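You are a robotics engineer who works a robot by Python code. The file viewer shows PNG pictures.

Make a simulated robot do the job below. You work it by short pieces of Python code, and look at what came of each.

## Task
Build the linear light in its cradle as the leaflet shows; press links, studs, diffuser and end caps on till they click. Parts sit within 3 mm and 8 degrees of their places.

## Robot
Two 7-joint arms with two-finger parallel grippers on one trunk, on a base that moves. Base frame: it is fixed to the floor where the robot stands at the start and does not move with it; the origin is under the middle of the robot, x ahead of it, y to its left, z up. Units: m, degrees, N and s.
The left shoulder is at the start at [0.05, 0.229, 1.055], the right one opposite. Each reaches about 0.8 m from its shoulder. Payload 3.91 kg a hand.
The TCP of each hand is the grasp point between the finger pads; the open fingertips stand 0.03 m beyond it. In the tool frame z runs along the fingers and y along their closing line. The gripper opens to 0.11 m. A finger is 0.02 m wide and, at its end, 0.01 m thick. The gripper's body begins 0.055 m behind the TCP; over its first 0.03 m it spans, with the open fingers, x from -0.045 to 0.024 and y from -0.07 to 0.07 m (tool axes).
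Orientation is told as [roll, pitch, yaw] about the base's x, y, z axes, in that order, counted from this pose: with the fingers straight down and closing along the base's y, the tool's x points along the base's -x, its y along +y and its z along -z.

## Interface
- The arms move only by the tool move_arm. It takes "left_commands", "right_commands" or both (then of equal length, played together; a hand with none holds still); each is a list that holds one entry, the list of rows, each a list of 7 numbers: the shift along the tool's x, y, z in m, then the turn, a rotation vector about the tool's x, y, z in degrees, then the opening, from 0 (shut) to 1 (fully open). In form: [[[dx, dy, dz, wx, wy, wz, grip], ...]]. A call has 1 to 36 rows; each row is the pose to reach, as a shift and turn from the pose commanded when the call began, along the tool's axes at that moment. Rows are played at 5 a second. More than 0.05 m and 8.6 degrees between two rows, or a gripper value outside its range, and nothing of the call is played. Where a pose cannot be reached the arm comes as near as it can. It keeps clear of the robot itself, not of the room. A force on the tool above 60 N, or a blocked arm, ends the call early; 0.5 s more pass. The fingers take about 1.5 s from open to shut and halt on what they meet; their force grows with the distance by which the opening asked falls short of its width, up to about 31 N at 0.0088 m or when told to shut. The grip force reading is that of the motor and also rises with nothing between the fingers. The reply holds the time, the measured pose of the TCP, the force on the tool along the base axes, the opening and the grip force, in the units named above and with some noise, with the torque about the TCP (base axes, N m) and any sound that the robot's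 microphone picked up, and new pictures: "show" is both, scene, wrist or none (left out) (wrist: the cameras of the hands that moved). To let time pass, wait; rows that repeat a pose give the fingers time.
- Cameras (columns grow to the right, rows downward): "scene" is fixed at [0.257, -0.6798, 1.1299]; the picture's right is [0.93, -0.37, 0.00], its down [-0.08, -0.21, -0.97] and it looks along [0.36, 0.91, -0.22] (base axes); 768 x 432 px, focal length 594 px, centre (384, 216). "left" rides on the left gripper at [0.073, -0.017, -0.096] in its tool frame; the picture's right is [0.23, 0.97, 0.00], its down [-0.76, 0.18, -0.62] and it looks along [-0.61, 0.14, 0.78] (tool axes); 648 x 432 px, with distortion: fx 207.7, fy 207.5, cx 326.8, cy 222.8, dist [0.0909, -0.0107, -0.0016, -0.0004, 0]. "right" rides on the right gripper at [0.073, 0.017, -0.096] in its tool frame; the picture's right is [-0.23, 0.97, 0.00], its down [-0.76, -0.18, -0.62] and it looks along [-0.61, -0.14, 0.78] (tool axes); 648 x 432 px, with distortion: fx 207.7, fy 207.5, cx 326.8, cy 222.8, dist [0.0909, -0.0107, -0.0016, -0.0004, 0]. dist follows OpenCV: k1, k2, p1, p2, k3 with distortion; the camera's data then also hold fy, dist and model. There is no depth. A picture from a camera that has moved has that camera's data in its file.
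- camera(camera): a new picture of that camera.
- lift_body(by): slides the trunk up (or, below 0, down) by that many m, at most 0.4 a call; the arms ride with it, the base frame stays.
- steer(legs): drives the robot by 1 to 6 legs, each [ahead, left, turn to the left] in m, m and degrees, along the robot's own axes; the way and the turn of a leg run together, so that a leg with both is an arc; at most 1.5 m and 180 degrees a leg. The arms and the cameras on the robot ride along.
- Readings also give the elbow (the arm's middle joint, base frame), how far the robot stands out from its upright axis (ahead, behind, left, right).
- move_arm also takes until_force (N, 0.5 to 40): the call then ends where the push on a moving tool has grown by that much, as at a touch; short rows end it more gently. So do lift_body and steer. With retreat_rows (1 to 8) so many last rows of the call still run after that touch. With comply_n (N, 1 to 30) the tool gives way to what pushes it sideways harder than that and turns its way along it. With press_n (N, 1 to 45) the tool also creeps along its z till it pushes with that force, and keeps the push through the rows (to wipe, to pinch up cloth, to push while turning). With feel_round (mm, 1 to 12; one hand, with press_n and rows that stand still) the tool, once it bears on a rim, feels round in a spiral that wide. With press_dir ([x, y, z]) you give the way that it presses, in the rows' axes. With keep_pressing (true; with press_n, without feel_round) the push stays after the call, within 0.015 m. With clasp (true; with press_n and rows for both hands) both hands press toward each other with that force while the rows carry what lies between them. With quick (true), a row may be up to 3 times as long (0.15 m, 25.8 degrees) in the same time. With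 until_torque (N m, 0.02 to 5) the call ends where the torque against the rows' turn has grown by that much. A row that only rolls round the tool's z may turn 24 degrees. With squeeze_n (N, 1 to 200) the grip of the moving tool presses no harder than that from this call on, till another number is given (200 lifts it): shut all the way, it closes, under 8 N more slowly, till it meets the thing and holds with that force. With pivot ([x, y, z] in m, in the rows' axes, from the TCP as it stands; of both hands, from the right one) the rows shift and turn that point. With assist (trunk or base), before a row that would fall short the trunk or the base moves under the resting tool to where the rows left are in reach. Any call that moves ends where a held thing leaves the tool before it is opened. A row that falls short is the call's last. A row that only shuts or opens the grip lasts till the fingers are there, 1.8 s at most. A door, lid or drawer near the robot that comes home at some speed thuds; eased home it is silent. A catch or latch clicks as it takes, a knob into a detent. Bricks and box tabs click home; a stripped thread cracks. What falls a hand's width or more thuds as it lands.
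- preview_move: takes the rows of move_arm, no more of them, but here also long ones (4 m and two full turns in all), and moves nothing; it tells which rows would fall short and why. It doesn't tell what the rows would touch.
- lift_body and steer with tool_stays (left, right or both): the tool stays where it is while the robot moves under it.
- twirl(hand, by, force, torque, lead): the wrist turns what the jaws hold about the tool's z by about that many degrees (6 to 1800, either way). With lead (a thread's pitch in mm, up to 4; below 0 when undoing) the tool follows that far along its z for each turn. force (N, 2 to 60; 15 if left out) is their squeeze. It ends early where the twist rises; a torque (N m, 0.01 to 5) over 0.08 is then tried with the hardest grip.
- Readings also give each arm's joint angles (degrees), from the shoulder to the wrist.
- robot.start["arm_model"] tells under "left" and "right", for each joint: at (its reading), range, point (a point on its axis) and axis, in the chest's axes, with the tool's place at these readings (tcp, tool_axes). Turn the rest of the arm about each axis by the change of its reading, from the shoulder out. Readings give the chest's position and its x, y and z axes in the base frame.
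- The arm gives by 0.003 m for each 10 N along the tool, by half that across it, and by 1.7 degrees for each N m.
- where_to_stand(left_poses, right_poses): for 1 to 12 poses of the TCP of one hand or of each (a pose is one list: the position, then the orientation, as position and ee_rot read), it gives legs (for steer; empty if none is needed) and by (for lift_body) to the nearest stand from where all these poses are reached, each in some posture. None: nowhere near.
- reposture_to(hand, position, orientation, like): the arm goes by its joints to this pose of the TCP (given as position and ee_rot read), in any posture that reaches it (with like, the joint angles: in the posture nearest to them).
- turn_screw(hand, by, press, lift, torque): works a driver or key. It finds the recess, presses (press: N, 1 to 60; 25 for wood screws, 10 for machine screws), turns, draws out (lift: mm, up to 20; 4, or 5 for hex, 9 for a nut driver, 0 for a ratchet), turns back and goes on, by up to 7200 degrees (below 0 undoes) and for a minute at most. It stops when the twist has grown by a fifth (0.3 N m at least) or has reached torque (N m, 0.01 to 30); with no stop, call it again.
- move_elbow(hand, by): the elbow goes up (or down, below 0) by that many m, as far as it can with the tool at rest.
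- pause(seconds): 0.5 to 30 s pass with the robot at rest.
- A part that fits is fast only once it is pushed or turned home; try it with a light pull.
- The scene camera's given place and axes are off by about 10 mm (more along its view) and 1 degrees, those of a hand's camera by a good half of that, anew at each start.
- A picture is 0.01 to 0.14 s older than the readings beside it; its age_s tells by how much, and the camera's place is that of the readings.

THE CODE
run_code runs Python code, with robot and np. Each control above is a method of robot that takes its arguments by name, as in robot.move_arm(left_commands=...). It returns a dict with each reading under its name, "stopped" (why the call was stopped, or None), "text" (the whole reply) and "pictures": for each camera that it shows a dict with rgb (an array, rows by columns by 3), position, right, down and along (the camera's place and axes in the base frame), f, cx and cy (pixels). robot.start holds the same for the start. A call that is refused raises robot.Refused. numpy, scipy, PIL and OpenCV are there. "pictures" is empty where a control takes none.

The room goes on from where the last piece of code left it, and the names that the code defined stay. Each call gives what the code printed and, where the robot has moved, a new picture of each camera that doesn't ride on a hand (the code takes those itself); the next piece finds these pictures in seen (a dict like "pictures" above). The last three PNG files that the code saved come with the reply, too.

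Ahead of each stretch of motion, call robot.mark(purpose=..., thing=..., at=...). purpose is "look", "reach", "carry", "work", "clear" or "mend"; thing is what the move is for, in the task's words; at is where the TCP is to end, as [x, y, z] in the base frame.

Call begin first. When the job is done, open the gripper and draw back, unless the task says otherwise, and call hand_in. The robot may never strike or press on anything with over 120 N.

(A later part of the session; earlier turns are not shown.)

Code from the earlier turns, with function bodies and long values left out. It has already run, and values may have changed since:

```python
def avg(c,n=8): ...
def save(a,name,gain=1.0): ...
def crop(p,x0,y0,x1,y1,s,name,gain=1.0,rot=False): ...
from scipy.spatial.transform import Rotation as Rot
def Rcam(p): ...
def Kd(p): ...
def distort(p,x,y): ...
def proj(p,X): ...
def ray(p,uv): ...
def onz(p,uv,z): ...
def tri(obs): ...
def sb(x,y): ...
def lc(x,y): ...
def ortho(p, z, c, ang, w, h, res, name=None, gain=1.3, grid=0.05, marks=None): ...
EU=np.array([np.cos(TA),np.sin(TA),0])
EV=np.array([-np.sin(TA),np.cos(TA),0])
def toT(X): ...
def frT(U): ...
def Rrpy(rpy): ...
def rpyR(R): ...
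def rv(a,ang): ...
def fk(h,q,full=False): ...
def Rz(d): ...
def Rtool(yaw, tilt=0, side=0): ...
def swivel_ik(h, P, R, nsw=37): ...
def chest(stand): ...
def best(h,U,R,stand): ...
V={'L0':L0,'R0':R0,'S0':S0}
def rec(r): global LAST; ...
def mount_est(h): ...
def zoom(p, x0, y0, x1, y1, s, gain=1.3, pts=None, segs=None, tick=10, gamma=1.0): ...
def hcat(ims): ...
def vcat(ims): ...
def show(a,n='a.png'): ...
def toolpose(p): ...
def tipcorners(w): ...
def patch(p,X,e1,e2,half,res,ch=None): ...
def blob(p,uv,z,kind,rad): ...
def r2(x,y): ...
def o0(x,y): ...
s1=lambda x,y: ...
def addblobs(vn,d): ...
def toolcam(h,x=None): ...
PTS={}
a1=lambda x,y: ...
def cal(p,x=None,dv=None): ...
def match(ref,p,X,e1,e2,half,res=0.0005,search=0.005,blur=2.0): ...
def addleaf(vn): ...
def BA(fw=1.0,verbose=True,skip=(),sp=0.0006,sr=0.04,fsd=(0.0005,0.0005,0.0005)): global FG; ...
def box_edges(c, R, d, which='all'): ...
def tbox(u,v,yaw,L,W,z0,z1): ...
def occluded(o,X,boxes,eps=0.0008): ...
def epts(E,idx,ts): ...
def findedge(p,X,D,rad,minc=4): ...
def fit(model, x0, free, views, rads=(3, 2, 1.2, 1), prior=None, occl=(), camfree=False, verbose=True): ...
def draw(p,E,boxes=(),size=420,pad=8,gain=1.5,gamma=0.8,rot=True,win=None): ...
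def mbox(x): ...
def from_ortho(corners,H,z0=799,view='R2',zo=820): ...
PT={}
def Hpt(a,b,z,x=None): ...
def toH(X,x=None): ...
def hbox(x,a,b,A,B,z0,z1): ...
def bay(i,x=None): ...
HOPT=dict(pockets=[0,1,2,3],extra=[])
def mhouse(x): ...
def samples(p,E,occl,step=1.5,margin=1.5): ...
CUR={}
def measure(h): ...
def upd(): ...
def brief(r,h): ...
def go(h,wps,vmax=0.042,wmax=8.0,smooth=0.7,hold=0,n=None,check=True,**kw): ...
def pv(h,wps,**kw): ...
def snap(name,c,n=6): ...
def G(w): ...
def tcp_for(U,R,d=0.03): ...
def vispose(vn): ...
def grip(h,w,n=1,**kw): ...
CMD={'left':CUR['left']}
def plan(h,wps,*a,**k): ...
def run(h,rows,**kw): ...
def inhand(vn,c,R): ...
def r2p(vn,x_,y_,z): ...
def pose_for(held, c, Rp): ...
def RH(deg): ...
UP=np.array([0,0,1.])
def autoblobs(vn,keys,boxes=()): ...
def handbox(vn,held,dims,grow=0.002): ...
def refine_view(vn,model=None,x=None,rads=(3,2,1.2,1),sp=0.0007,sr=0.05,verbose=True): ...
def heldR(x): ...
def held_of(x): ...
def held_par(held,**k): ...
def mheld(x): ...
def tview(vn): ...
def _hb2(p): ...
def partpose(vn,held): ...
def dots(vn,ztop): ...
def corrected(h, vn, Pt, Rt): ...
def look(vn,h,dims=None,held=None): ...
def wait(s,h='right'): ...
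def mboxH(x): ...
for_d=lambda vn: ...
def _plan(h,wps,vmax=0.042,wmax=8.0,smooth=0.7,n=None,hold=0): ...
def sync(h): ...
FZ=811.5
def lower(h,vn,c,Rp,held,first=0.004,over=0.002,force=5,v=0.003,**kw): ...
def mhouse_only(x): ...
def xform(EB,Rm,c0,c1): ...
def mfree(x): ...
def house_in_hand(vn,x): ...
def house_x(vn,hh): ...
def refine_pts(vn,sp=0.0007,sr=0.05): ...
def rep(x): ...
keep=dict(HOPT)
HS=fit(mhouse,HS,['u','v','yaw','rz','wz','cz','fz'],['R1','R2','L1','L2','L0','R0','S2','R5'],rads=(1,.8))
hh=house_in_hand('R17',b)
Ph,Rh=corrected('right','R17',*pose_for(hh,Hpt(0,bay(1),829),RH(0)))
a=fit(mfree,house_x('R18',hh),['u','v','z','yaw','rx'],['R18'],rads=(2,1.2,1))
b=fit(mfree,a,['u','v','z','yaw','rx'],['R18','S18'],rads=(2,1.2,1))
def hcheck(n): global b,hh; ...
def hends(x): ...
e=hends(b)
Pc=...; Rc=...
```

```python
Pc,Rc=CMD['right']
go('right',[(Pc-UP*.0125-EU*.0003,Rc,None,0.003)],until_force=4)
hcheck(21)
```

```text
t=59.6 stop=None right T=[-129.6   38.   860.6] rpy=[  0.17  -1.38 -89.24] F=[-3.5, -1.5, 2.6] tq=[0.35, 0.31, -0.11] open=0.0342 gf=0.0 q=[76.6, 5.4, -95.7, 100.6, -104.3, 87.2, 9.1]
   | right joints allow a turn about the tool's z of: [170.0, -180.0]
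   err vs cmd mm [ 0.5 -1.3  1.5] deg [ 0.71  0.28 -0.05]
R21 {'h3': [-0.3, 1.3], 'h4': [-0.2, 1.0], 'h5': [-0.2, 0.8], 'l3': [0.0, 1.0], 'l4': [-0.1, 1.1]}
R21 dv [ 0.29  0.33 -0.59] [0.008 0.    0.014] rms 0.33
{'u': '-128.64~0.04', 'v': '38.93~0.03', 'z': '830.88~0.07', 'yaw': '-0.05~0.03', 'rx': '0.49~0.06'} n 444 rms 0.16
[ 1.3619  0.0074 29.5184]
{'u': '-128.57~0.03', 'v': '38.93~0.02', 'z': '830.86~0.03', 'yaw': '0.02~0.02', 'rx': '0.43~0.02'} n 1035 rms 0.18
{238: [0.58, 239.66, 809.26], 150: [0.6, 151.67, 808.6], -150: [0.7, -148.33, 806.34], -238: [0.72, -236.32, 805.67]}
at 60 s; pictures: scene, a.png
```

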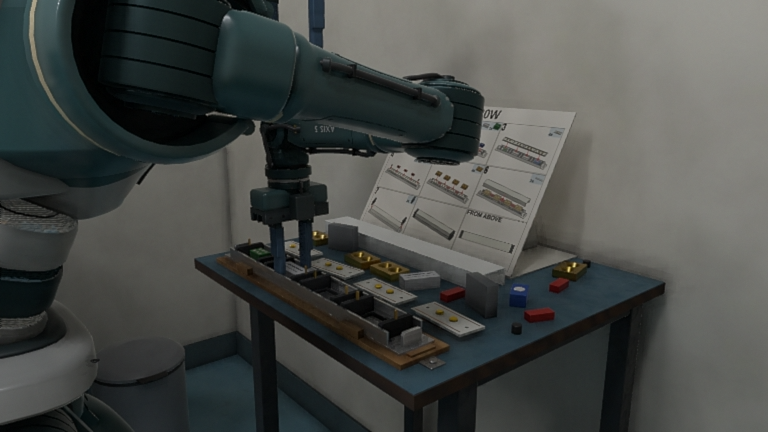

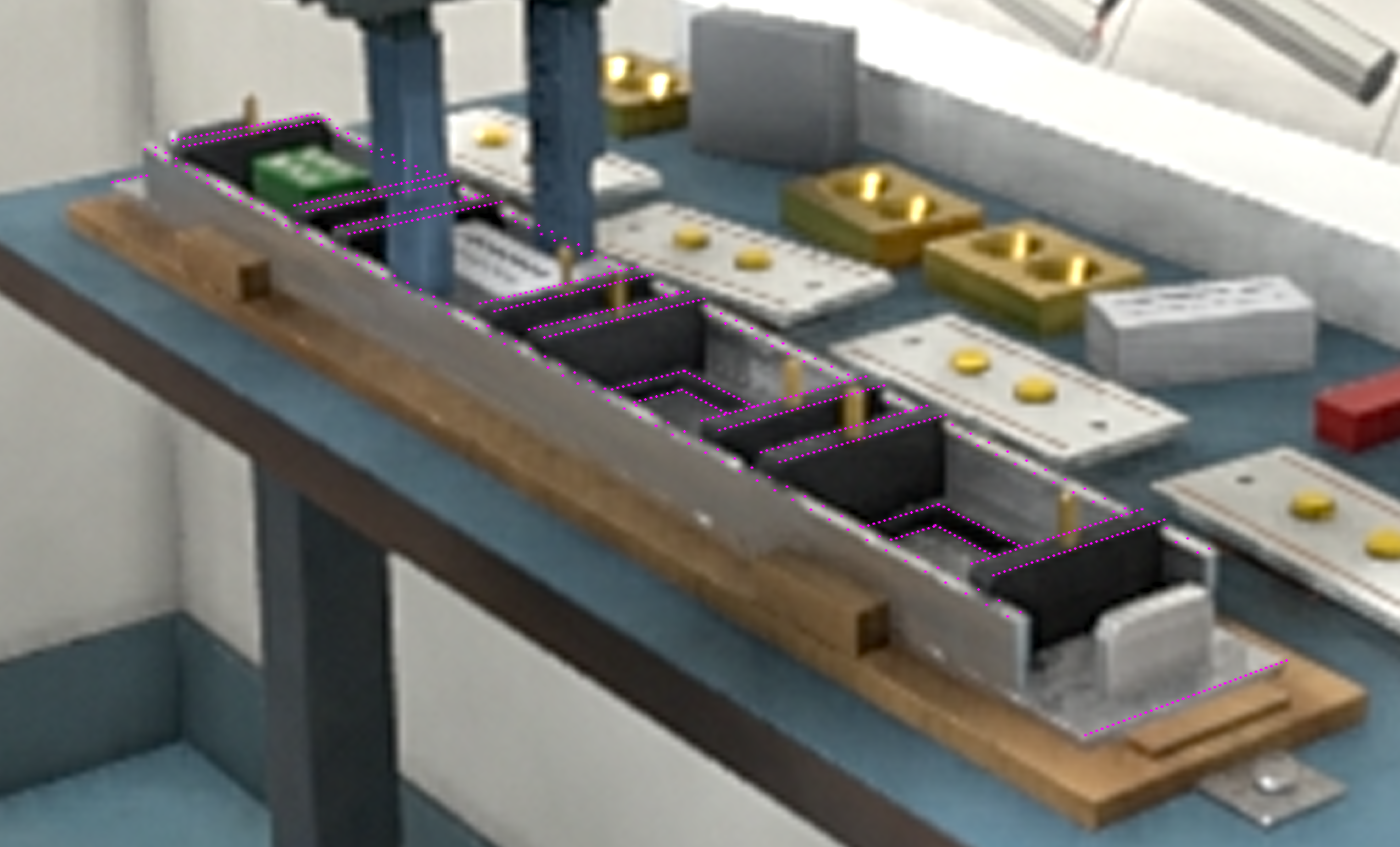

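```python
Pc,Rc=CMD['right']
go('right',[(Pc-EV*.0026-EU*.0007+UP*.0003,Rc,None,0.0008),(Pc-EV*.0026-EU*.0007-UP*.001,Rc,None,0.0008)],smooth=0.3)
hcheck(22)
```

```text
t=63.3 stop=None right T=[-129.5   36.3  858.3] rpy=[  0.28  -2.14 -89.25] F=[-1.2, 3.8, 0.1] tq=[-0.02, 0.08, -0.06] open=0.0342 gf=0.0 q=[76.6, 5.4, -96.1, 100.7, -104.4, 87.6, 9.4]
   | right joints allow a turn about the tool's z of: [170.0, -180.0]
   err vs cmd mm [ 1.3 -0.3  0.3] deg [-0.05  0.16 -0.06]
R22 {'h4': [0.2, -1.3], 'h5': [0.1, -1.1], 'l3': [0.3, -1.7], 'l4': [0.2, -1.4]}
R22 dv [-0.25 -0.56  0.58] [-0.016 -0.001 -0.005] rms 0.35
{'u': '-129.04~0.04', 'v': '36.10~0.03', 'z': '828.70~0.06', 'yaw': '-0.01~0.03', 'rx': '0.00~0.05'} n 443 rms 0.16
[ 1.3922  0.0584 29.4928]
{'u': '-128.97~0.03', 'v': '36.12~0.02', 'z': '828.76~0.03', 'yaw': '0.03~0.02', 'rx': '-0.00~0.02'} n 1034 rms 0.18
{238: [0.14, 236.69, 805.75], 150: [0.19, 148.69, 805.76], -150: [0.35, -151.31, 805.77], -238: [0.4, -239.31, 805.78]}
at 63 s; pictures: scene, a.png
```

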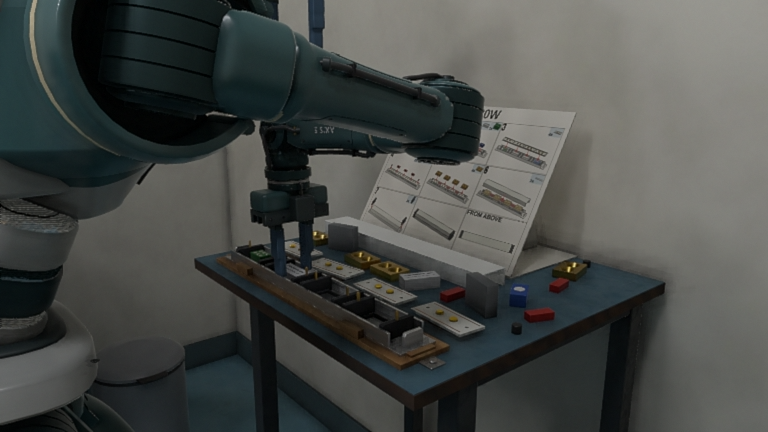

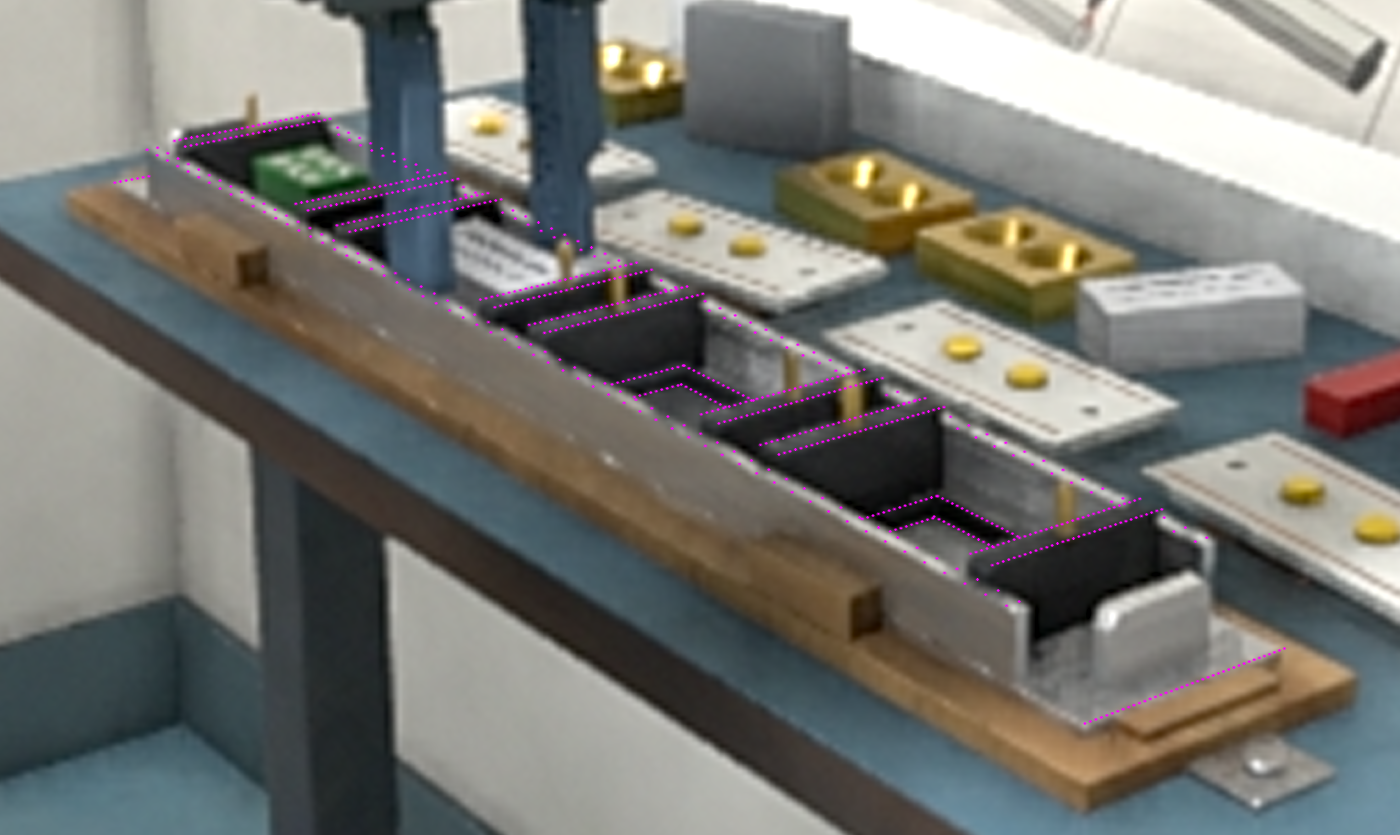

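```python
Pc,Rc=CMD['right']
robot.mark(purpose='clear',thing='housing',at=list(Pc+UP*.045))
grip('right',29.5)
go('right',[(Pc+UP*.045,Rc,None)],vmax=0.015)
snap('R23','right');snap('S23','scene');snap('L23','left')
autoblobs('R23',['h3','h4','h5','l3','l4','l5','l6']); refine_pts('R23')
autoblobs('L23',['h1','h2','h3','l1','l2','dot']); refine_pts('L23')
a=fit(mfree,b,['u','v','z','yaw','rx'],['R23','S23','L23'],rads=(2,1.2,1)); rep(a)
crop(V['R23'],0,0,648,432,2,'b.png',1.3,rot=True)
```

```text
t=64.3 stop=None right T=[-129.2   35.4  858.2] rpy=[  0.34  -2.06 -89.3 ] F=[0.9, 0.1, 0.5] tq=[0.0, 0.02, -0.04] open=0.0294 gf=0.0 q=[76.6, 5.4, -96.1, 100.7, -104.4, 87.5, 9.3]
   | left_mean force: [0.12, -0.12, -0.14]
   | right_mean force: [-0.68, 1.32, -0.42]
   | right joints allow a turn about the tool's z of: [170.0, -180.0]
   err vs cmd mm [ 1.6 -1.3  0.2] deg [ 0.03  0.11 -0.11]
t=65.5 stop=None right T=[-129.    37.7  903.6] rpy=[  0.22  -2.04 -89.27] F=[0.8, -0.5, -0.5] tq=[0.01, 0.03, -0.01] open=0.0294 gf=0.1 q=[80.6, 5.4, -91.8, 102.6, -99.6, 91.5, 10.1]
   | right joints allow a turn about the tool's z of: [170.0, -180.0]
   err vs cmd mm [1.8 1.  0.6] deg [ 0.05  0.22 -0.08]
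R23 {'h3': [0.2, -3.7], 'h4': [0.1, -1.7], 'h5': [-0.0, -1.1], 'l3': [0.3, -2.9], 'l4': [0.2, -2.1], 'l5': [0.1, -0.9]}
R23 dv [ 0.21 -1.56 -0.18] [-0.022 -0.002 -0.003] rms 0.57
L23 {'h1': [-0.8, 0.1], 'h2': [-0.7, -0.0], 'h3': [-0.5, 0.1], 'l1': [-0.7, 0.1], 'l2': [-0.6, 0.1], 'dot': [-0.4, 0.2]}
L23 dv [-0.52  0.82  0.54] [ 0.034  0.015 -0.002] rms 0.52
{'u': '-128.75~0.03', 'v': '36.22~0.02', 'z': '828.93~0.04', 'yaw': '0.01~0.02', 'rx': '0.07~0.02'} n 1722 rms 0.17
{238: [0.43, 236.82, 806.14], 150: [0.44, 148.82, 806.04], -150: [0.49, -151.18, 805.7], -238: [0.51, -239.18, 805.6]}
at 66 s; pictures: scene, b.png
```

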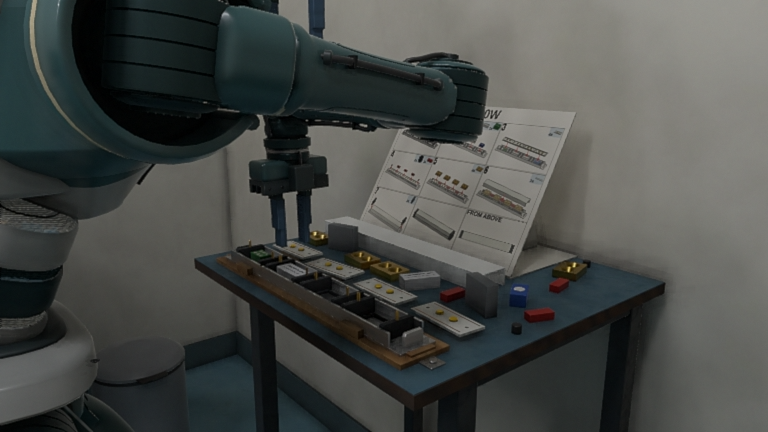

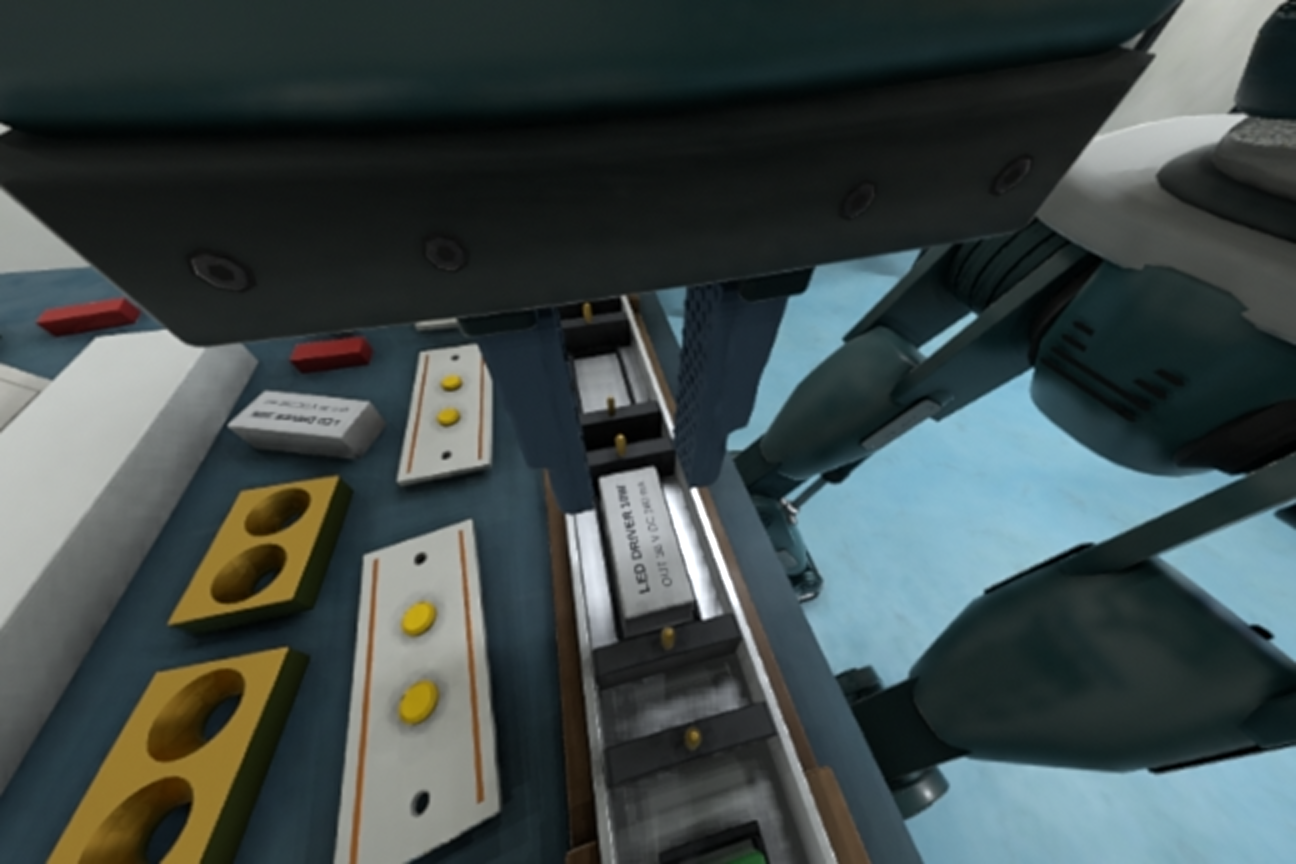

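```python
_mh=mhouse
def mhouse(x):
    E,B=_mh(x); n=len(HOPT['extra']); B=B[:len(B)-n]
    b=hbox(x,x.get('ca',0),x.get('cb',0),x['cw'],x['cl'],800,x['cz'])
    return E[:-4]+box_edges(*b,which='top'),B[:-1]+[b]+[f() if callable(f) else f for f in HOPT['extra']]
HS0=dict(HS)
def shift_house(da,db):
    d=Rz(HS['yaw'])@[da,db,0]; HS['u']+=d[0];HS['v']+=d[1]; HS['ca']=HS.get('ca',0)-da; HS['cb']=HS.get('cb',0)-db
shift_house(0.42,-1.22)
HOPT['extra']=[lambda:hbox(HS,0,bay(0),23,35,811,832),lambda:hbox(HS,0,bay(1),27,61,811,831.5)]
refine_view.__defaults__=(None,None,(3,2,1.2,1),0.001,0.05,True); refine_pts.__defaults__=(0.001,0.05)
xt=fit(mboxH,dict(a=0,b=52.5,yaw=90,L=59.6,W=25.8,H=18.8,z0=811.8,which='top'),['a','b','yaw','z0'],['R23','S23'],rads=(2,1.2,1),occl=mhouse(HS)[1][:-2])
P,R=vispose('R23'); CMD['right']=(P,R)
x=PT['drvA']; Rg=Rtool(x['yaw']); Pg=tcp_for([x['u'],x['v'],810],Rg)
wp=[(frT([-60,-20,912]),Rtool(-55),G(36)),(Pg+UP*.055,Rg,G(42)),(Pg+UP*.025,Rg,G(42),0.008)]
r=pv('right',wp+[(Pg,Rg,None)])
if 'every row' in r['text']:
    robot.mark(purpose='reach',thing='LED driver',at=list(Pg))
    go('right',wp)
    snap('R24','right'); x=fit(mbox,dict(x,L=59.8,W=25.9,H=18.6),['u','v','yaw','z0'],['R24'],rads=(3,2,1.2,1),prior=dict(z0=1,H=1))
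    show(draw('R24',*mbox(x),size=900,pad=65))
```

```text
{'a': '-0.19~0.04', 'b': '51.67~0.07', 'yaw': '89.79~0.12', 'z0': '811.53~0.13'} n 168 rms 0.22
15 every row is in reach
t=68.8 stop=None right T=[ 30.6 -81.  862.8] rpy=[ -0.18  -0.06 -21.36] F=[-0.1, 0.1, 0.1] tq=[-0.01, -0.02, -0.06] open=0.0414 gf=0.0 q=[80.5, 22.5, -94.3, 85.2, -98.3, 81.6, -91.6]
   | right joints allow a turn about the tool's z of: [280.0, -80.0]
   err vs cmd mm [-1.7 -1.4 -2.2] deg [-0.19  0.01 -0.07]
{'u': '32.44~0.06', 'v': '-79.48~0.04', 'yaw': '-21.30~0.08', 'z0': '798.39~0.15'} n 182 rms 0.12
at 69 s; pictures: scene, a.png
```

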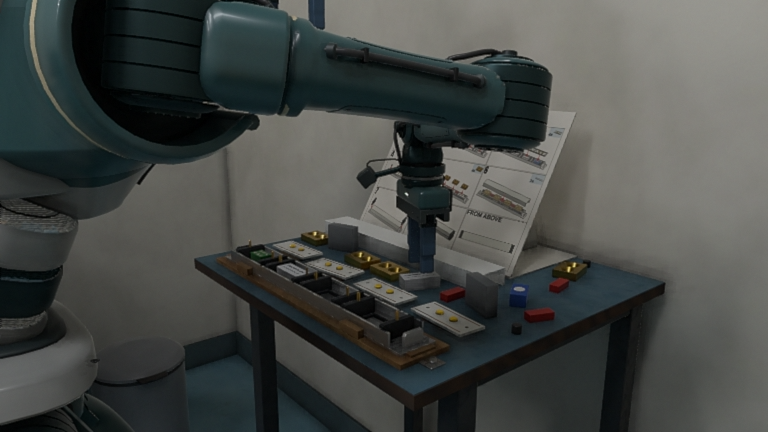

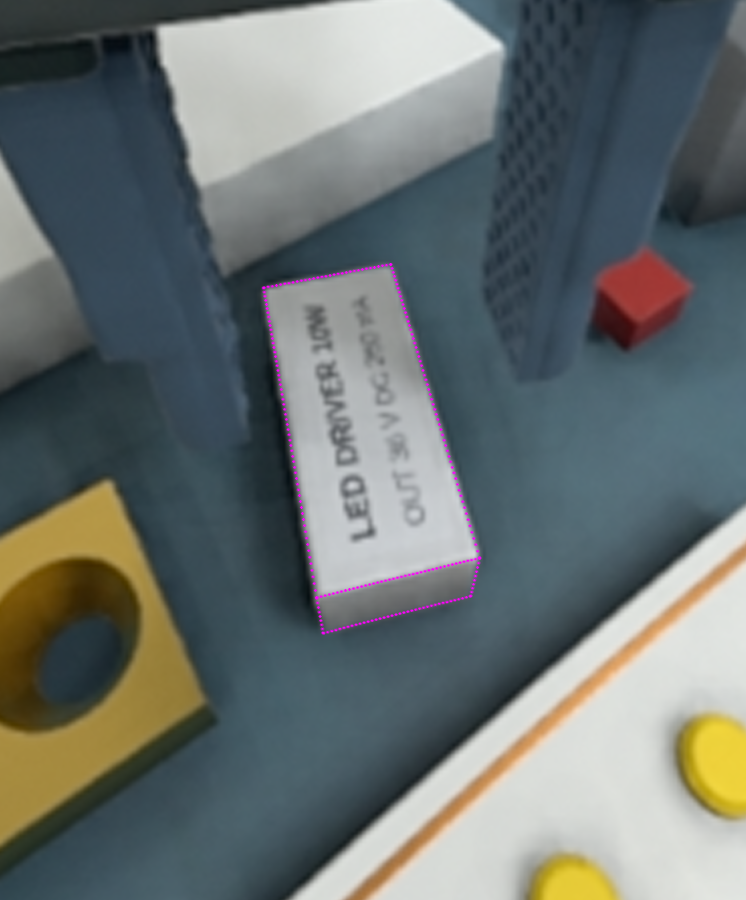

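```python
Rg=Rtool(x['yaw']); Pg=tcp_for([x['u'],x['v'],x['z0']+10.5],Rg)
Pt,Rt=corrected('right','R24',Pg,Rg)
go('right',[(Pt,Rt,G(37))],vmax=0.01)
grip('right',0,squeeze_n=20)
snap('R25','right')
x2=fit(mbox,x,['u','v','yaw','z0'],['R25'],rads=(2,1.2,1))
HELD=inhand('R25',frT([x2['u'],x2['v'],x2['z0']]),Rz(17+x2['yaw'])); hx=held_par(HELD,L=59.8,W=25.9,H=18.6); print({k:round(v,2) for k,v in hx.items()})
DIM=(60,26,19)
assert abs(LAST['right_opening']-0.0251)<0.001
dz=800.4-x2['z0']; print('view z offset',dz)
CMD['right']=(CUR['right'][0]+UP*dz/1000,CUR['right'][1])
Pp,Rp=pose_for(HELD,Hpt(0,bay(2),FZ),RH(-90)); P0,_=CMD['right']
wp=[(P0+UP*.05,None,None,0.03),(Pp+UP*.062,Rp,None),(Pp+UP*.04,Rp,None,0.015),(Pp+UP*.012,Rp,None,0.006)]
r=pv('right',wp)
if 'every row' in r['text']:
    robot.mark(purpose='carry',thing='LED driver',at=list(Pp))
    go('right',wp)
    look('R26','right',DIM)
    fit(mheld,hx,['x','y','z','rz'],[tview('R26')],rads=(1.5,1))
    show(draw('R26',*mhouse(HS),size=1000,win=(200,60,460,300)))
```

```text
t=70.0 stop=None right T=[ 31.1 -78.1 840.7] rpy=[ -0.12  -0.06 -21.38] F=[0.2, 0.3, -1.0] tq=[0.02, 0.01, -0.03] open=0.0375 gf=0.1 q=[78.4, 21.2, -95.3, 83.0, -99.8, 79.5, -92.1]
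   | right joints allow a turn about the tool's z of: [270.0, -80.0]
   err vs cmd mm [-2.3 -0.7 -1.1] deg [-0.31  0.01 -0.13]
t=70.8 stop=None right T=[ 30.9 -78.  841.1] rpy=[  0.2   -0.18 -21.29] F=[0.1, -0.8, 0.6] tq=[-0.02, 0.0, 0.0] open=0.0247 gf=17.8 q=[78.4, 21.5, -95.3, 83.3, -100.0, 79.2, -92.0]
   | left_mean force: [0.15, 0.04, -0.09]
   | right_mean force: [-0.31, -0.31, 0.4]
   | right joints allow a turn about the tool's z of: [270.0, -80.0]
   err vs cmd mm [-2.5 -0.6 -0.7] deg [-0.05 -0.22 -0.04]
{'u': '31.91~0.05', 'v': '-77.89~0.05', 'yaw': '-21.31~0.09', 'z0': '800.70~0.13'} n 142 rms 0.13
{'x': np.float64(-0.45), 'y': np.float64(0.04), 'z': np.float64(40.95), 'rx': np.float64(0.2), 'ry': np.float64(0.16), 'rz': np.float64(0.03), 'L': 59.8, 'W': 25.9, 'H': 18.6}
view z offset -0.29940049556387294
18 every row is in reach
t=74.7 stop=None right T=[-126.8  -68.1  863.6] rpy=[  0.23  -0.32 -88.92] F=[0.8, 0.2, -0.8] tq=[0.05, -0.02, 0.03] open=0.0247 gf=18.0 q=[76.2, 26.3, -95.5, 118.0, -106.5, 86.0, 5.3]
   | right joints allow a turn about the tool's z of: [180.0, -180.0]
   err vs cmd mm [ 0.9  0.1 -0.8] deg [-0.16 -0.04  0.3 ]
R26 dv mm [-1.32 -0.01  1.82] deg [-0.031  0.01   0.039] sd [0.12 0.09 0.1 ] n 473
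part in housing frame [  0.7857 -52.534  824.4467] [  0.0952  -0.2015 -89.6254]
{'x': '-0.34~0.06', 'y': '0.23~0.04', 'z': '40.87~0.13', 'rz': '0.45~0.10'} n 166 rms 0.17
at 75 s; pictures: scene, a.png
```

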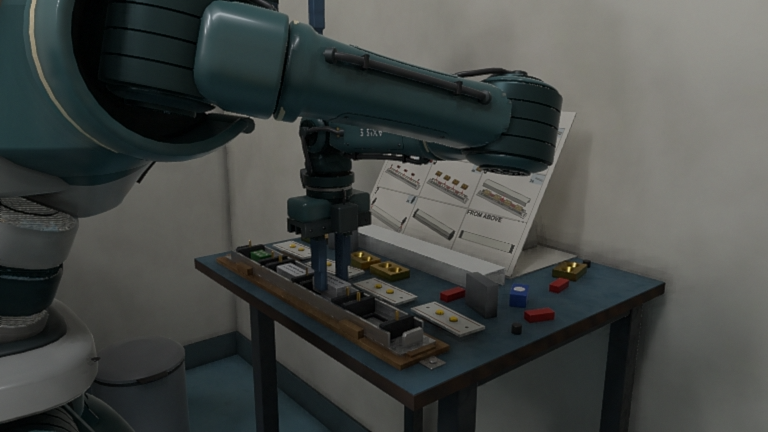

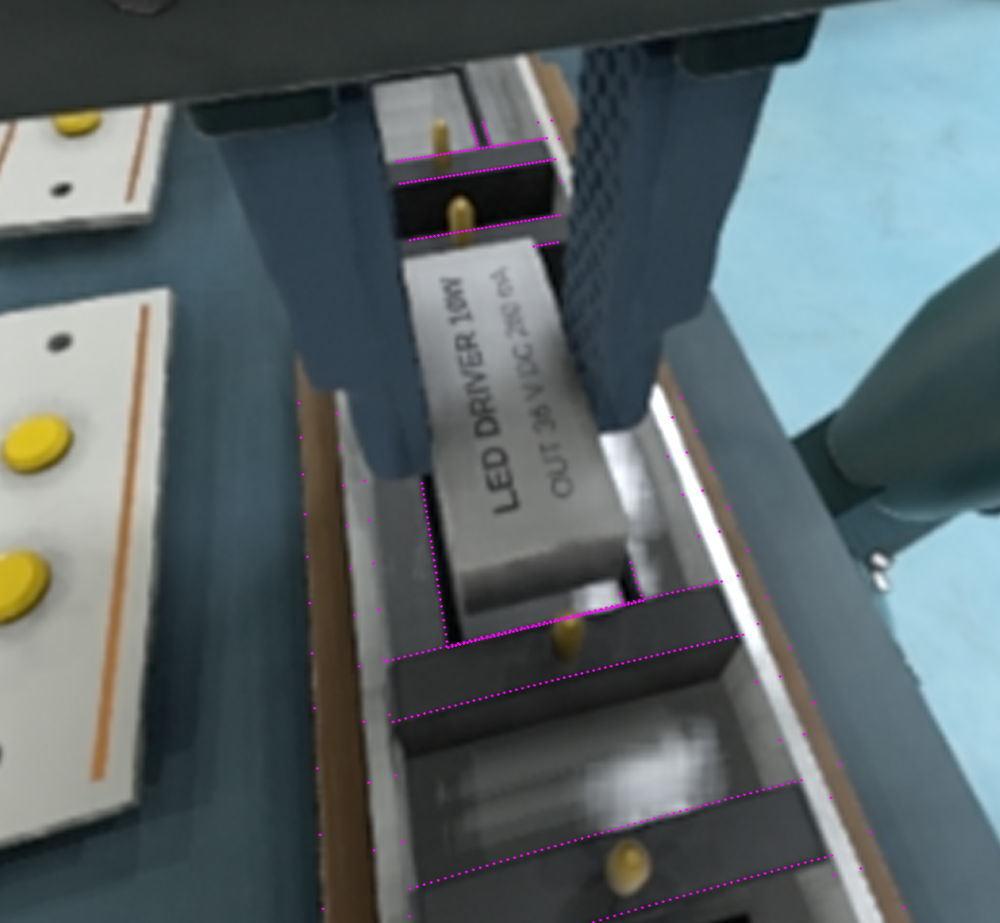

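```python
hx.update(x=-0.4,y=0.1,z=40.9,rz=0.2); HELD=held_of(hx)
lower('right','R26',Hpt(0.15,bay(2),FZ),RH(-90),HELD)
look('R27','right',DIM)
show(draw('R27',*mhouse(HS),size=1000,win=(230,80,430,280)))
```

```text
t=76.9 stop=stopped in row 8 (right hand): the force on the tool changed by as much as was asked; the commanded pose now lies on the row's line, as far along as the tool got right T=[-129.2  -68.9  853.3] rpy=[  0.18  -0.22 -89.49] F=[-0.3, 0.0, 0.5] tq=[0.01, -0.01, -0.01] open=0.0247 gf=16.9 q=[75.0, 26.3, -96.4, 117.4, -108.2, 85.1, 5.7]
   | right joints allow a turn about the tool's z of: [180.0, -180.0]
   | stopped in row 8 (right hand): the force on the tool changed by as much as was asked; the commanded pose now lies on the row's line, as far along as the tool got
   err vs cmd mm [-0.9 -0.5  3.9] deg [-0.26 -0.08 -0.07]
R27 dv mm [0.23 0.49 0.19] deg [-0.028 -0.015  0.028] sd [0.11 0.09 0.09] n 423
part in housing frame [ -0.2873 -53.1249 812.5574] [  0.0403  -0.0988 -90.4142]
at 77 s; pictures: scene, a.png
```

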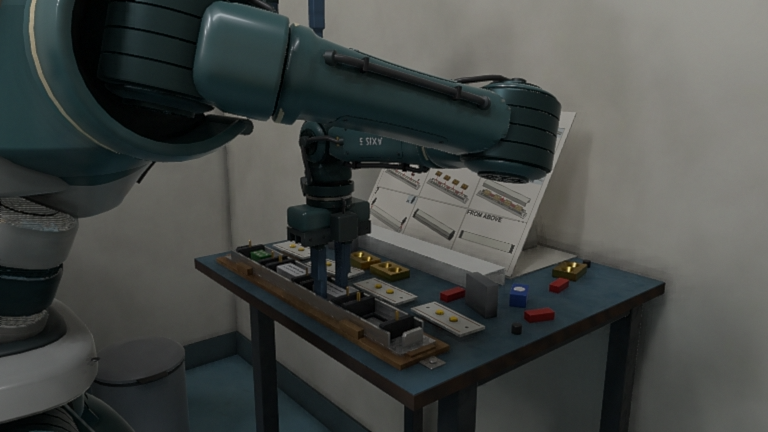

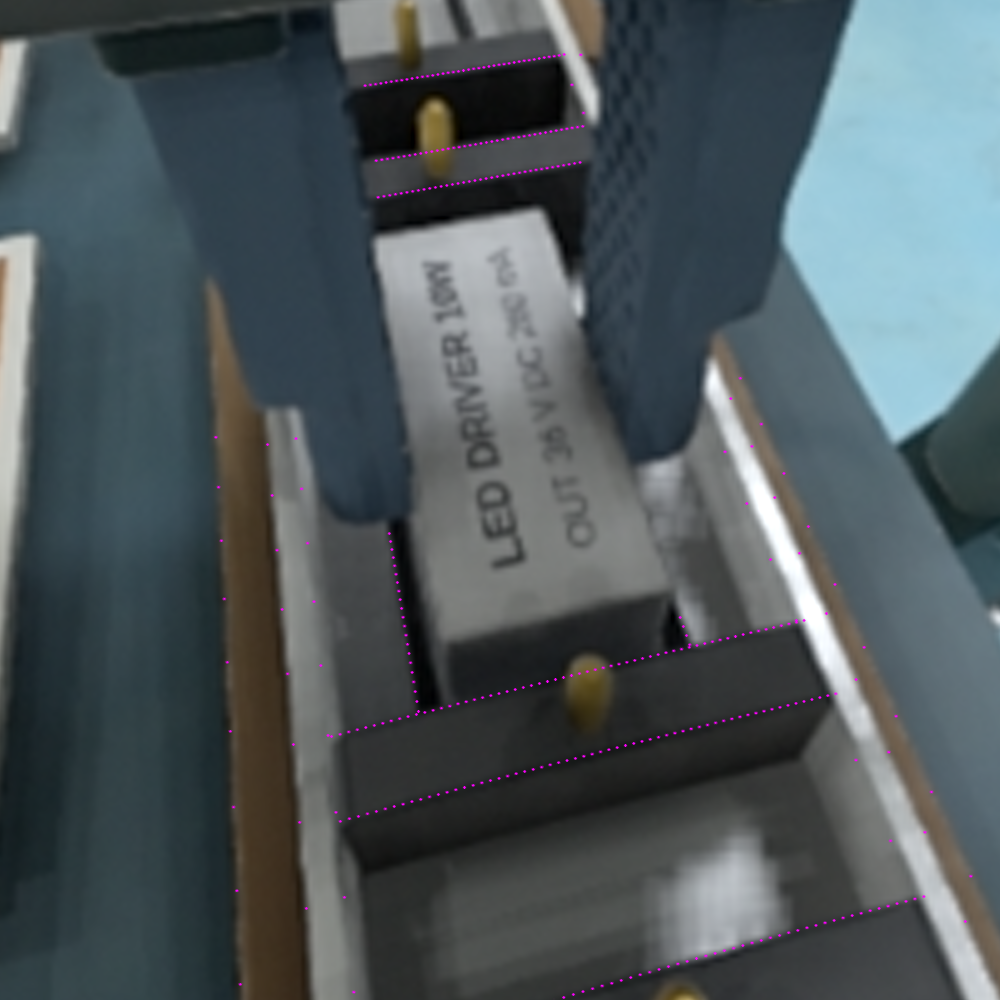

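```python
def release(h,w,thing,up=0.045,v=0.015):
    Pc,Rc=CMD[h]; robot.mark(purpose='clear',thing=thing,at=list(Pc+UP*up))
    grip(h,w); r=go(h,[(Pc+UP*up,Rc,None)],vmax=v)
    assert r[h+'_wrist_force'][2]>-1.8 and abs(r[h+'_opening']*1000-w)<1.2 and not r['stopped'],'check hand'
release('right',29,'LED driver')
HOPT['pockets']=[3]; HOPT['extra'].append(lambda:hbox(HS,0,bay(2),27,61,811,831.5))
look('R28','right'); snap('S28','scene')
xt=fit(mboxH,dict(a=0,b=-52.8,yaw=90,L=59.6,W=25.8,H=18.8,z0=811.8,which='top'),['a','b','yaw','z0'],['R28','S28'],rads=(2,1.2,1),occl=mhouse(HS)[1][:-3])
assert abs(xt['z0']-811.6)<1.2
CMD['right']=vispose('R28')
x=PT['sens']; Rg=Rtool(x['yaw']-180); Pg=tcp_for([x['u'],x['v'],810],Rg)
wp=[(frT([-60,-110,925]),Rtool(-105),G(33)),(Pg+UP*.075,Rg,G(40)),(Pg+UP*.05,Rg,G(40),0.02),(Pg+UP*.025,Rg,G(40),0.008)]
r=pv('right',wp+[(Pg,Rg,None)])
if 'every row' in r['text']:
    robot.mark(purpose='reach',thing='sensor',at=list(Pg))
    go('right',wp)
    snap('R29','right'); x=fit(mbox,dict(x,L=45.6,W=23.9,H=18.6),['u','v','yaw','z0'],['R29'],rads=(3,2,1.2,1),prior=dict(z0=1,H=1))
    show(draw('R29',*mbox(x),size=700,pad=45)); crop(V['R29'],0,0,648,432,2,'b.png',1.5,rot=True)
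```

```text
t=77.5 stop=None right T=[-129.3  -69.1  853.2] rpy=[  0.16  -0.27 -89.51] F=[-0.1, 0.1, -0.5] tq=[0.0, 0.01, 0.0] open=0.0293 gf=0.0 q=[75.0, 26.3, -96.4, 117.4, -108.2, 85.1, 5.7]
   | left_mean force: [0.15, -0.12, -0.12]
   | right_mean force: [-0.19, -0.03, 0.35]
   | right joints allow a turn about the tool's z of: [180.0, -180.0]
   err vs cmd mm [-0.  -0.2 -0.1] deg [-0.05  0.02 -0.01]
t=78.8 stop=None right T=[-127.5  -67.2  897.6] rpy=[  0.2   -0.17 -89.57] F=[-0.4, 0.2, 0.3] tq=[0.0, 0.0, -0.01] open=0.0293 gf=0.0 q=[79.1, 26.5, -92.1, 119.8, -102.0, 89.1, 6.6]
   | right joints allow a turn about the tool's z of: [170.0, -180.0]
   err vs cmd mm [ 1.7  1.7 -0.8] deg [ 0.06 -0.02 -0.07]
R28 dv mm [-0.27 -1.18  1.13] deg [-0.087  0.016  0.248] sd [0.14 0.11 0.13] n 504
{'a': '-0.09~0.04', 'b': '-53.53~0.06', 'yaw': '89.60~0.12', 'z0': '811.48~0.12'} n 177 rms 0.21
14 every row is in reach
t=81.9 stop=None right T=[ 106.9 -217.8  862.6] rpy=[  -0.31   -0.27 -146.27] F=[-0.4, -0.5, 0.2] tq=[-0.01, -0.02, -0.03] open=0.0401 gf=0.0 q=[76.9, 33.2, -86.3, 71.0, -98.8, 83.4, 7.6]
   | right joints allow a turn about the tool's z of: [160.0, -180.0]
   err vs cmd mm [-0.7 -1.1 -2.4] deg [0.11 0.4  0.21]
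{'u': '105.59~0.16', 'v': '-216.96~0.08', 'yaw': '33.86~0.20', 'z0': '799.20~0.33'} n 153 rms 0.17
at 82 s; pictures: scene, a.png, b.png
```

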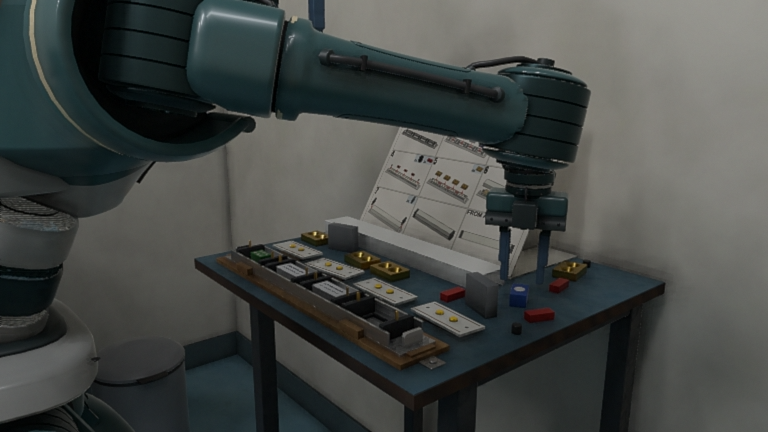

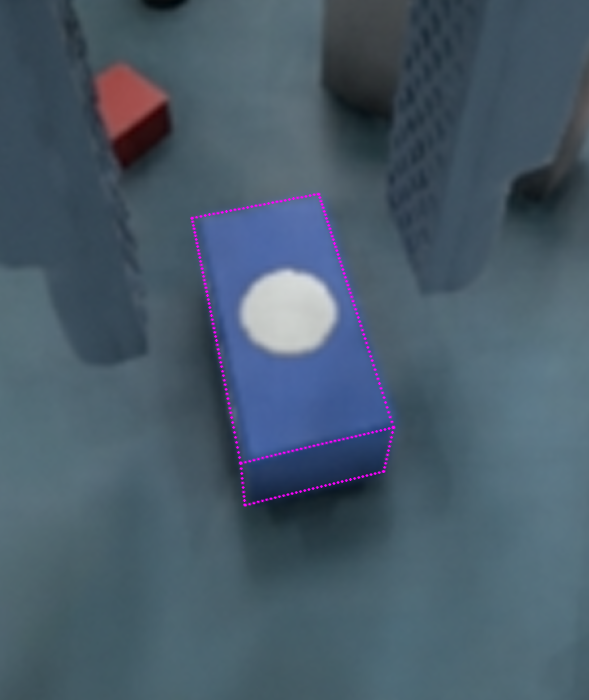

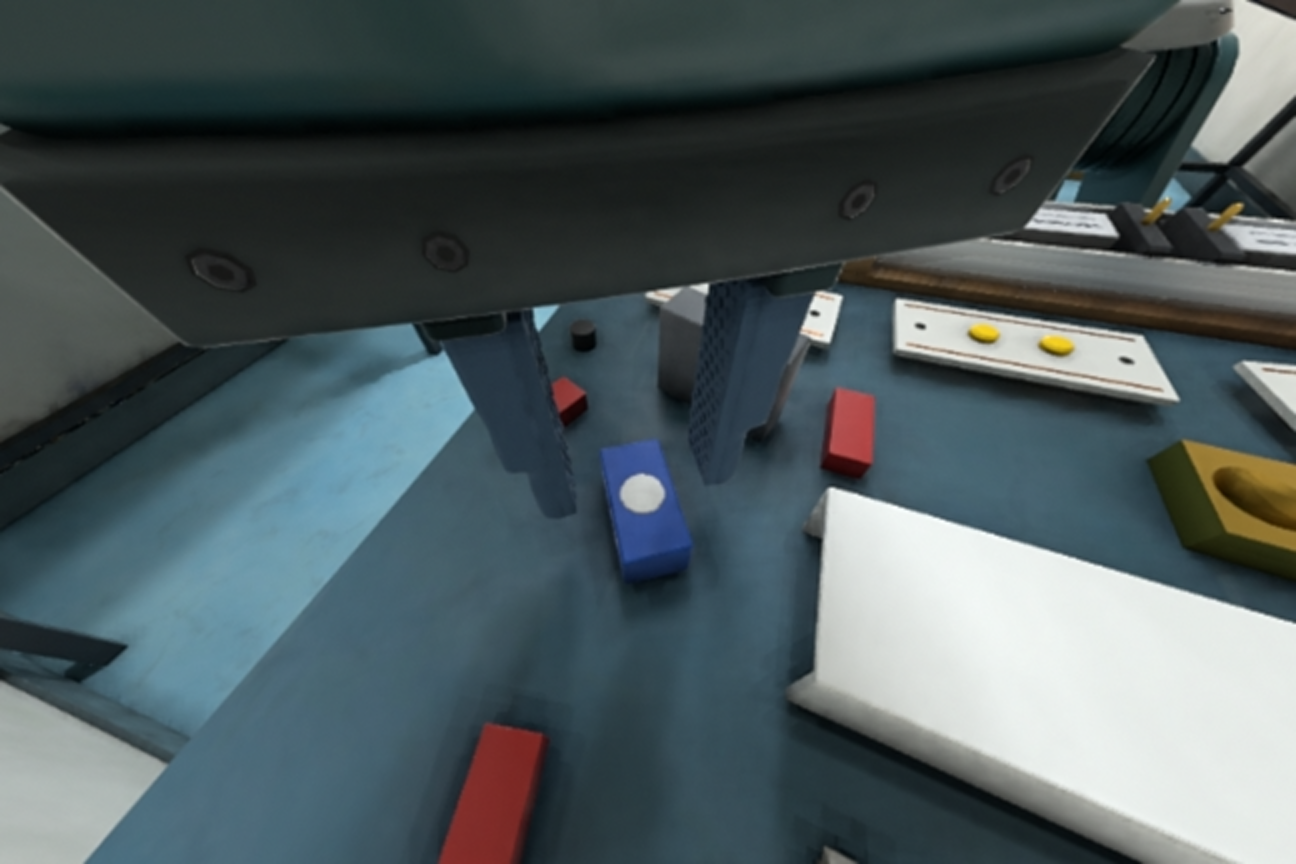

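```python
autoblobs('R29',['h5','h6','l5','l6','dot']); refine_pts('R29')
x=fit(mbox,dict(PT['sens'],L=45.6,W=23.9,H=18.8,z0=800.3),['u','v','yaw'],['R29'],rads=(2,1.2,1))
Rg=Rtool(x['yaw']-180); Pg=tcp_for([x['u'],x['v'],811],Rg)
Pt,Rt=corrected('right','R29',Pg,Rg)
go('right',[(Pt,Rt,G(35))],vmax=0.01)
grip('right',0,squeeze_n=20)
snap('R30','right'); autoblobs('R30',['h5','h6','l5','l6']); refine_pts('R30')
x2=fit(mbox,x,['u','v','yaw'],['R30'],rads=(2,1.2,1))
p=cal('R30'); dq=blob(p,proj(p,frT([x2['u'],x2['v'],820.2])),0.8202,'white',0.0105); dt=toT(onz(p,dq,0.8202)); print('dot',dt,'orig',toT(PTS['dot']),PT['sens'])
HELD=inhand('R30',frT([x2['u'],x2['v'],x2['z0']]),Rz(17+x2['yaw']-180)); hx=held_par(HELD,L=45.6,W=23.9,H=18.8); print({k:round(v,2) for k,v in hx.items()})
DIM=(46,24,19)
assert abs(LAST['right_opening']-0.023)<0.001
CMD['right']=vispose('R30')
Pp,Rp=pose_for(HELD,Hpt(0,bay(3),FZ),RH(-90)); P0,_=CMD['right']
wp=[(P0+UP*.075,None,None,0.03),(frT([-30,-190,925]),Rtool(-115),None),(Pp+UP*.06,Rp,None),(Pp+UP*.04,Rp,None,0.015),(Pp+UP*.012,Rp,None,0.006)]
r=pv('right',wp)
if 'every row' in r['text']:
    robot.mark(purpose='carry',thing='sensor',at=list(Pp))
    go('right',wp)
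    look('R31','right',DIM)
    fit(mheld,hx,['x','y','z','rz'],[tview('R31')],rads=(1.5,1))
    show(draw('R31',*mhouse(HS),size=1000,win=(200,20,460,300))); show(draw(tview('R31'),*mheld(hx),size=600,pad=15),'b.png')
```

```text
R29 {'h5': [2.5, 0.3], 'h6': [0.7, 0.4], 'l5': [1.7, 0.4], 'l6': [1.1, 0.4], 'dot': [-0.6, 1.1]}
R29 dv [1.69 0.06 1.13] [ 0.035 -0.014 -0.031] rms 0.85
{'u': '107.40~0.07', 'v': '-216.73~0.06', 'yaw': '33.89~0.19'} n 152 rms 0.17
t=83.0 stop=None right T=[ 106.1 -215.5  839.7] rpy=[   0.05    0.31 -146.25] F=[-0.2, -0.7, -0.8] tq=[0.0, -0.02, -0.01] open=0.0359 gf=0.0 q=[74.7, 32.7, -87.1, 70.5, -100.3, 80.4, 8.0]
   | right joints allow a turn about the tool's z of: [160.0, -180.0]
   err vs cmd mm [-0.4  0.1 -2.8] deg [0.24 0.06 0.05]
t=84.0 stop=None right T=[ 105.3 -216.2  840.5] rpy=[   0.05    0.34 -146.22] F=[0.2, 0.2, 0.5] tq=[0.0, 0.04, 0.01] open=0.0231 gf=18.1 q=[74.7, 32.9, -87.1, 70.8, -100.4, 80.4, 8.0]
   | left_mean force: [-0.21, -0.03, -0.25]
   | right_mean force: [0.18, 0.12, 0.07]
   | right joints allow a turn about the tool's z of: [160.0, -180.0]
   err vs cmd mm [-1.2 -0.7 -2. ] deg [0.26 0.03 0.08]
R30 {'h5': [2.0, 1.1], 'h6': [0.6, 1.4], 'l5': [1.3, 1.4], 'l6': [0.9, 1.4]}
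R30 dv [1.94 0.35 0.11] [ 0.054 -0.008  0.007] rms 0.9
{'u': '107.53~0.08', 'v': '-216.38~0.07', 'yaw': '34.16~0.18'} n 138 rms 0.13
dot [ 107.1036 -216.24    820.2   ] orig [ 107.0724 -216.0056  820.2093] {'u': np.float64(107.6060772009117), 'v': np.float64(-216.66805418880733), 'yaw': np.float64(33.513700246280315), 'L': np.float64(45.424811147037445), 'W': np.float64(23.917391368671744), 'z0': np.float64(800.0324201857293), 'H': np.float64(18.810681533784077)}
{'x': np.float64(0.07), 'y': np.float64(0.63), 'z': np.float64(40.64), 'rx': np.float64(0.08), 'ry': np.float64(-0.35), 'rz': np.float64(-0.39), 'L': 45.6, 'W': 23.9, 'H': 18.8}
18 every row is in reach
t=87.9 stop=None right T=[-127.8 -175.   865.3] rpy=[ -0.24   0.41 -89.84] F=[0.6, 1.5, 0.6] tq=[0.0, -0.04, 0.02] open=0.0231 gf=18.2 q=[74.8, 48.6, -94.4, 128.4, -107.5, 83.7, -5.7]
   | right joints allow a turn about the tool's z of: [180.0, -170.0]
   err vs cmd mm [-1.  -0.8  1.1] deg [ 0.06  0.32 -0.21]
R31 dv mm [ 0.9   1.08 -0.58] deg [-0.    -0.003  0.077] sd [0.12 0.09 0.1 ] n 489
part in housing frame [  -0.2899 -157.8298  824.6161] [ -0.2856   0.0653 -90.1511]
{'x': '0.15~0.14', 'y': '0.25~0.06', 'z': '40.33~0.20', 'rz': '0.70~0.14'} n 142 rms 0.15
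at 88 s; pictures: scene, a.png, b.png
```

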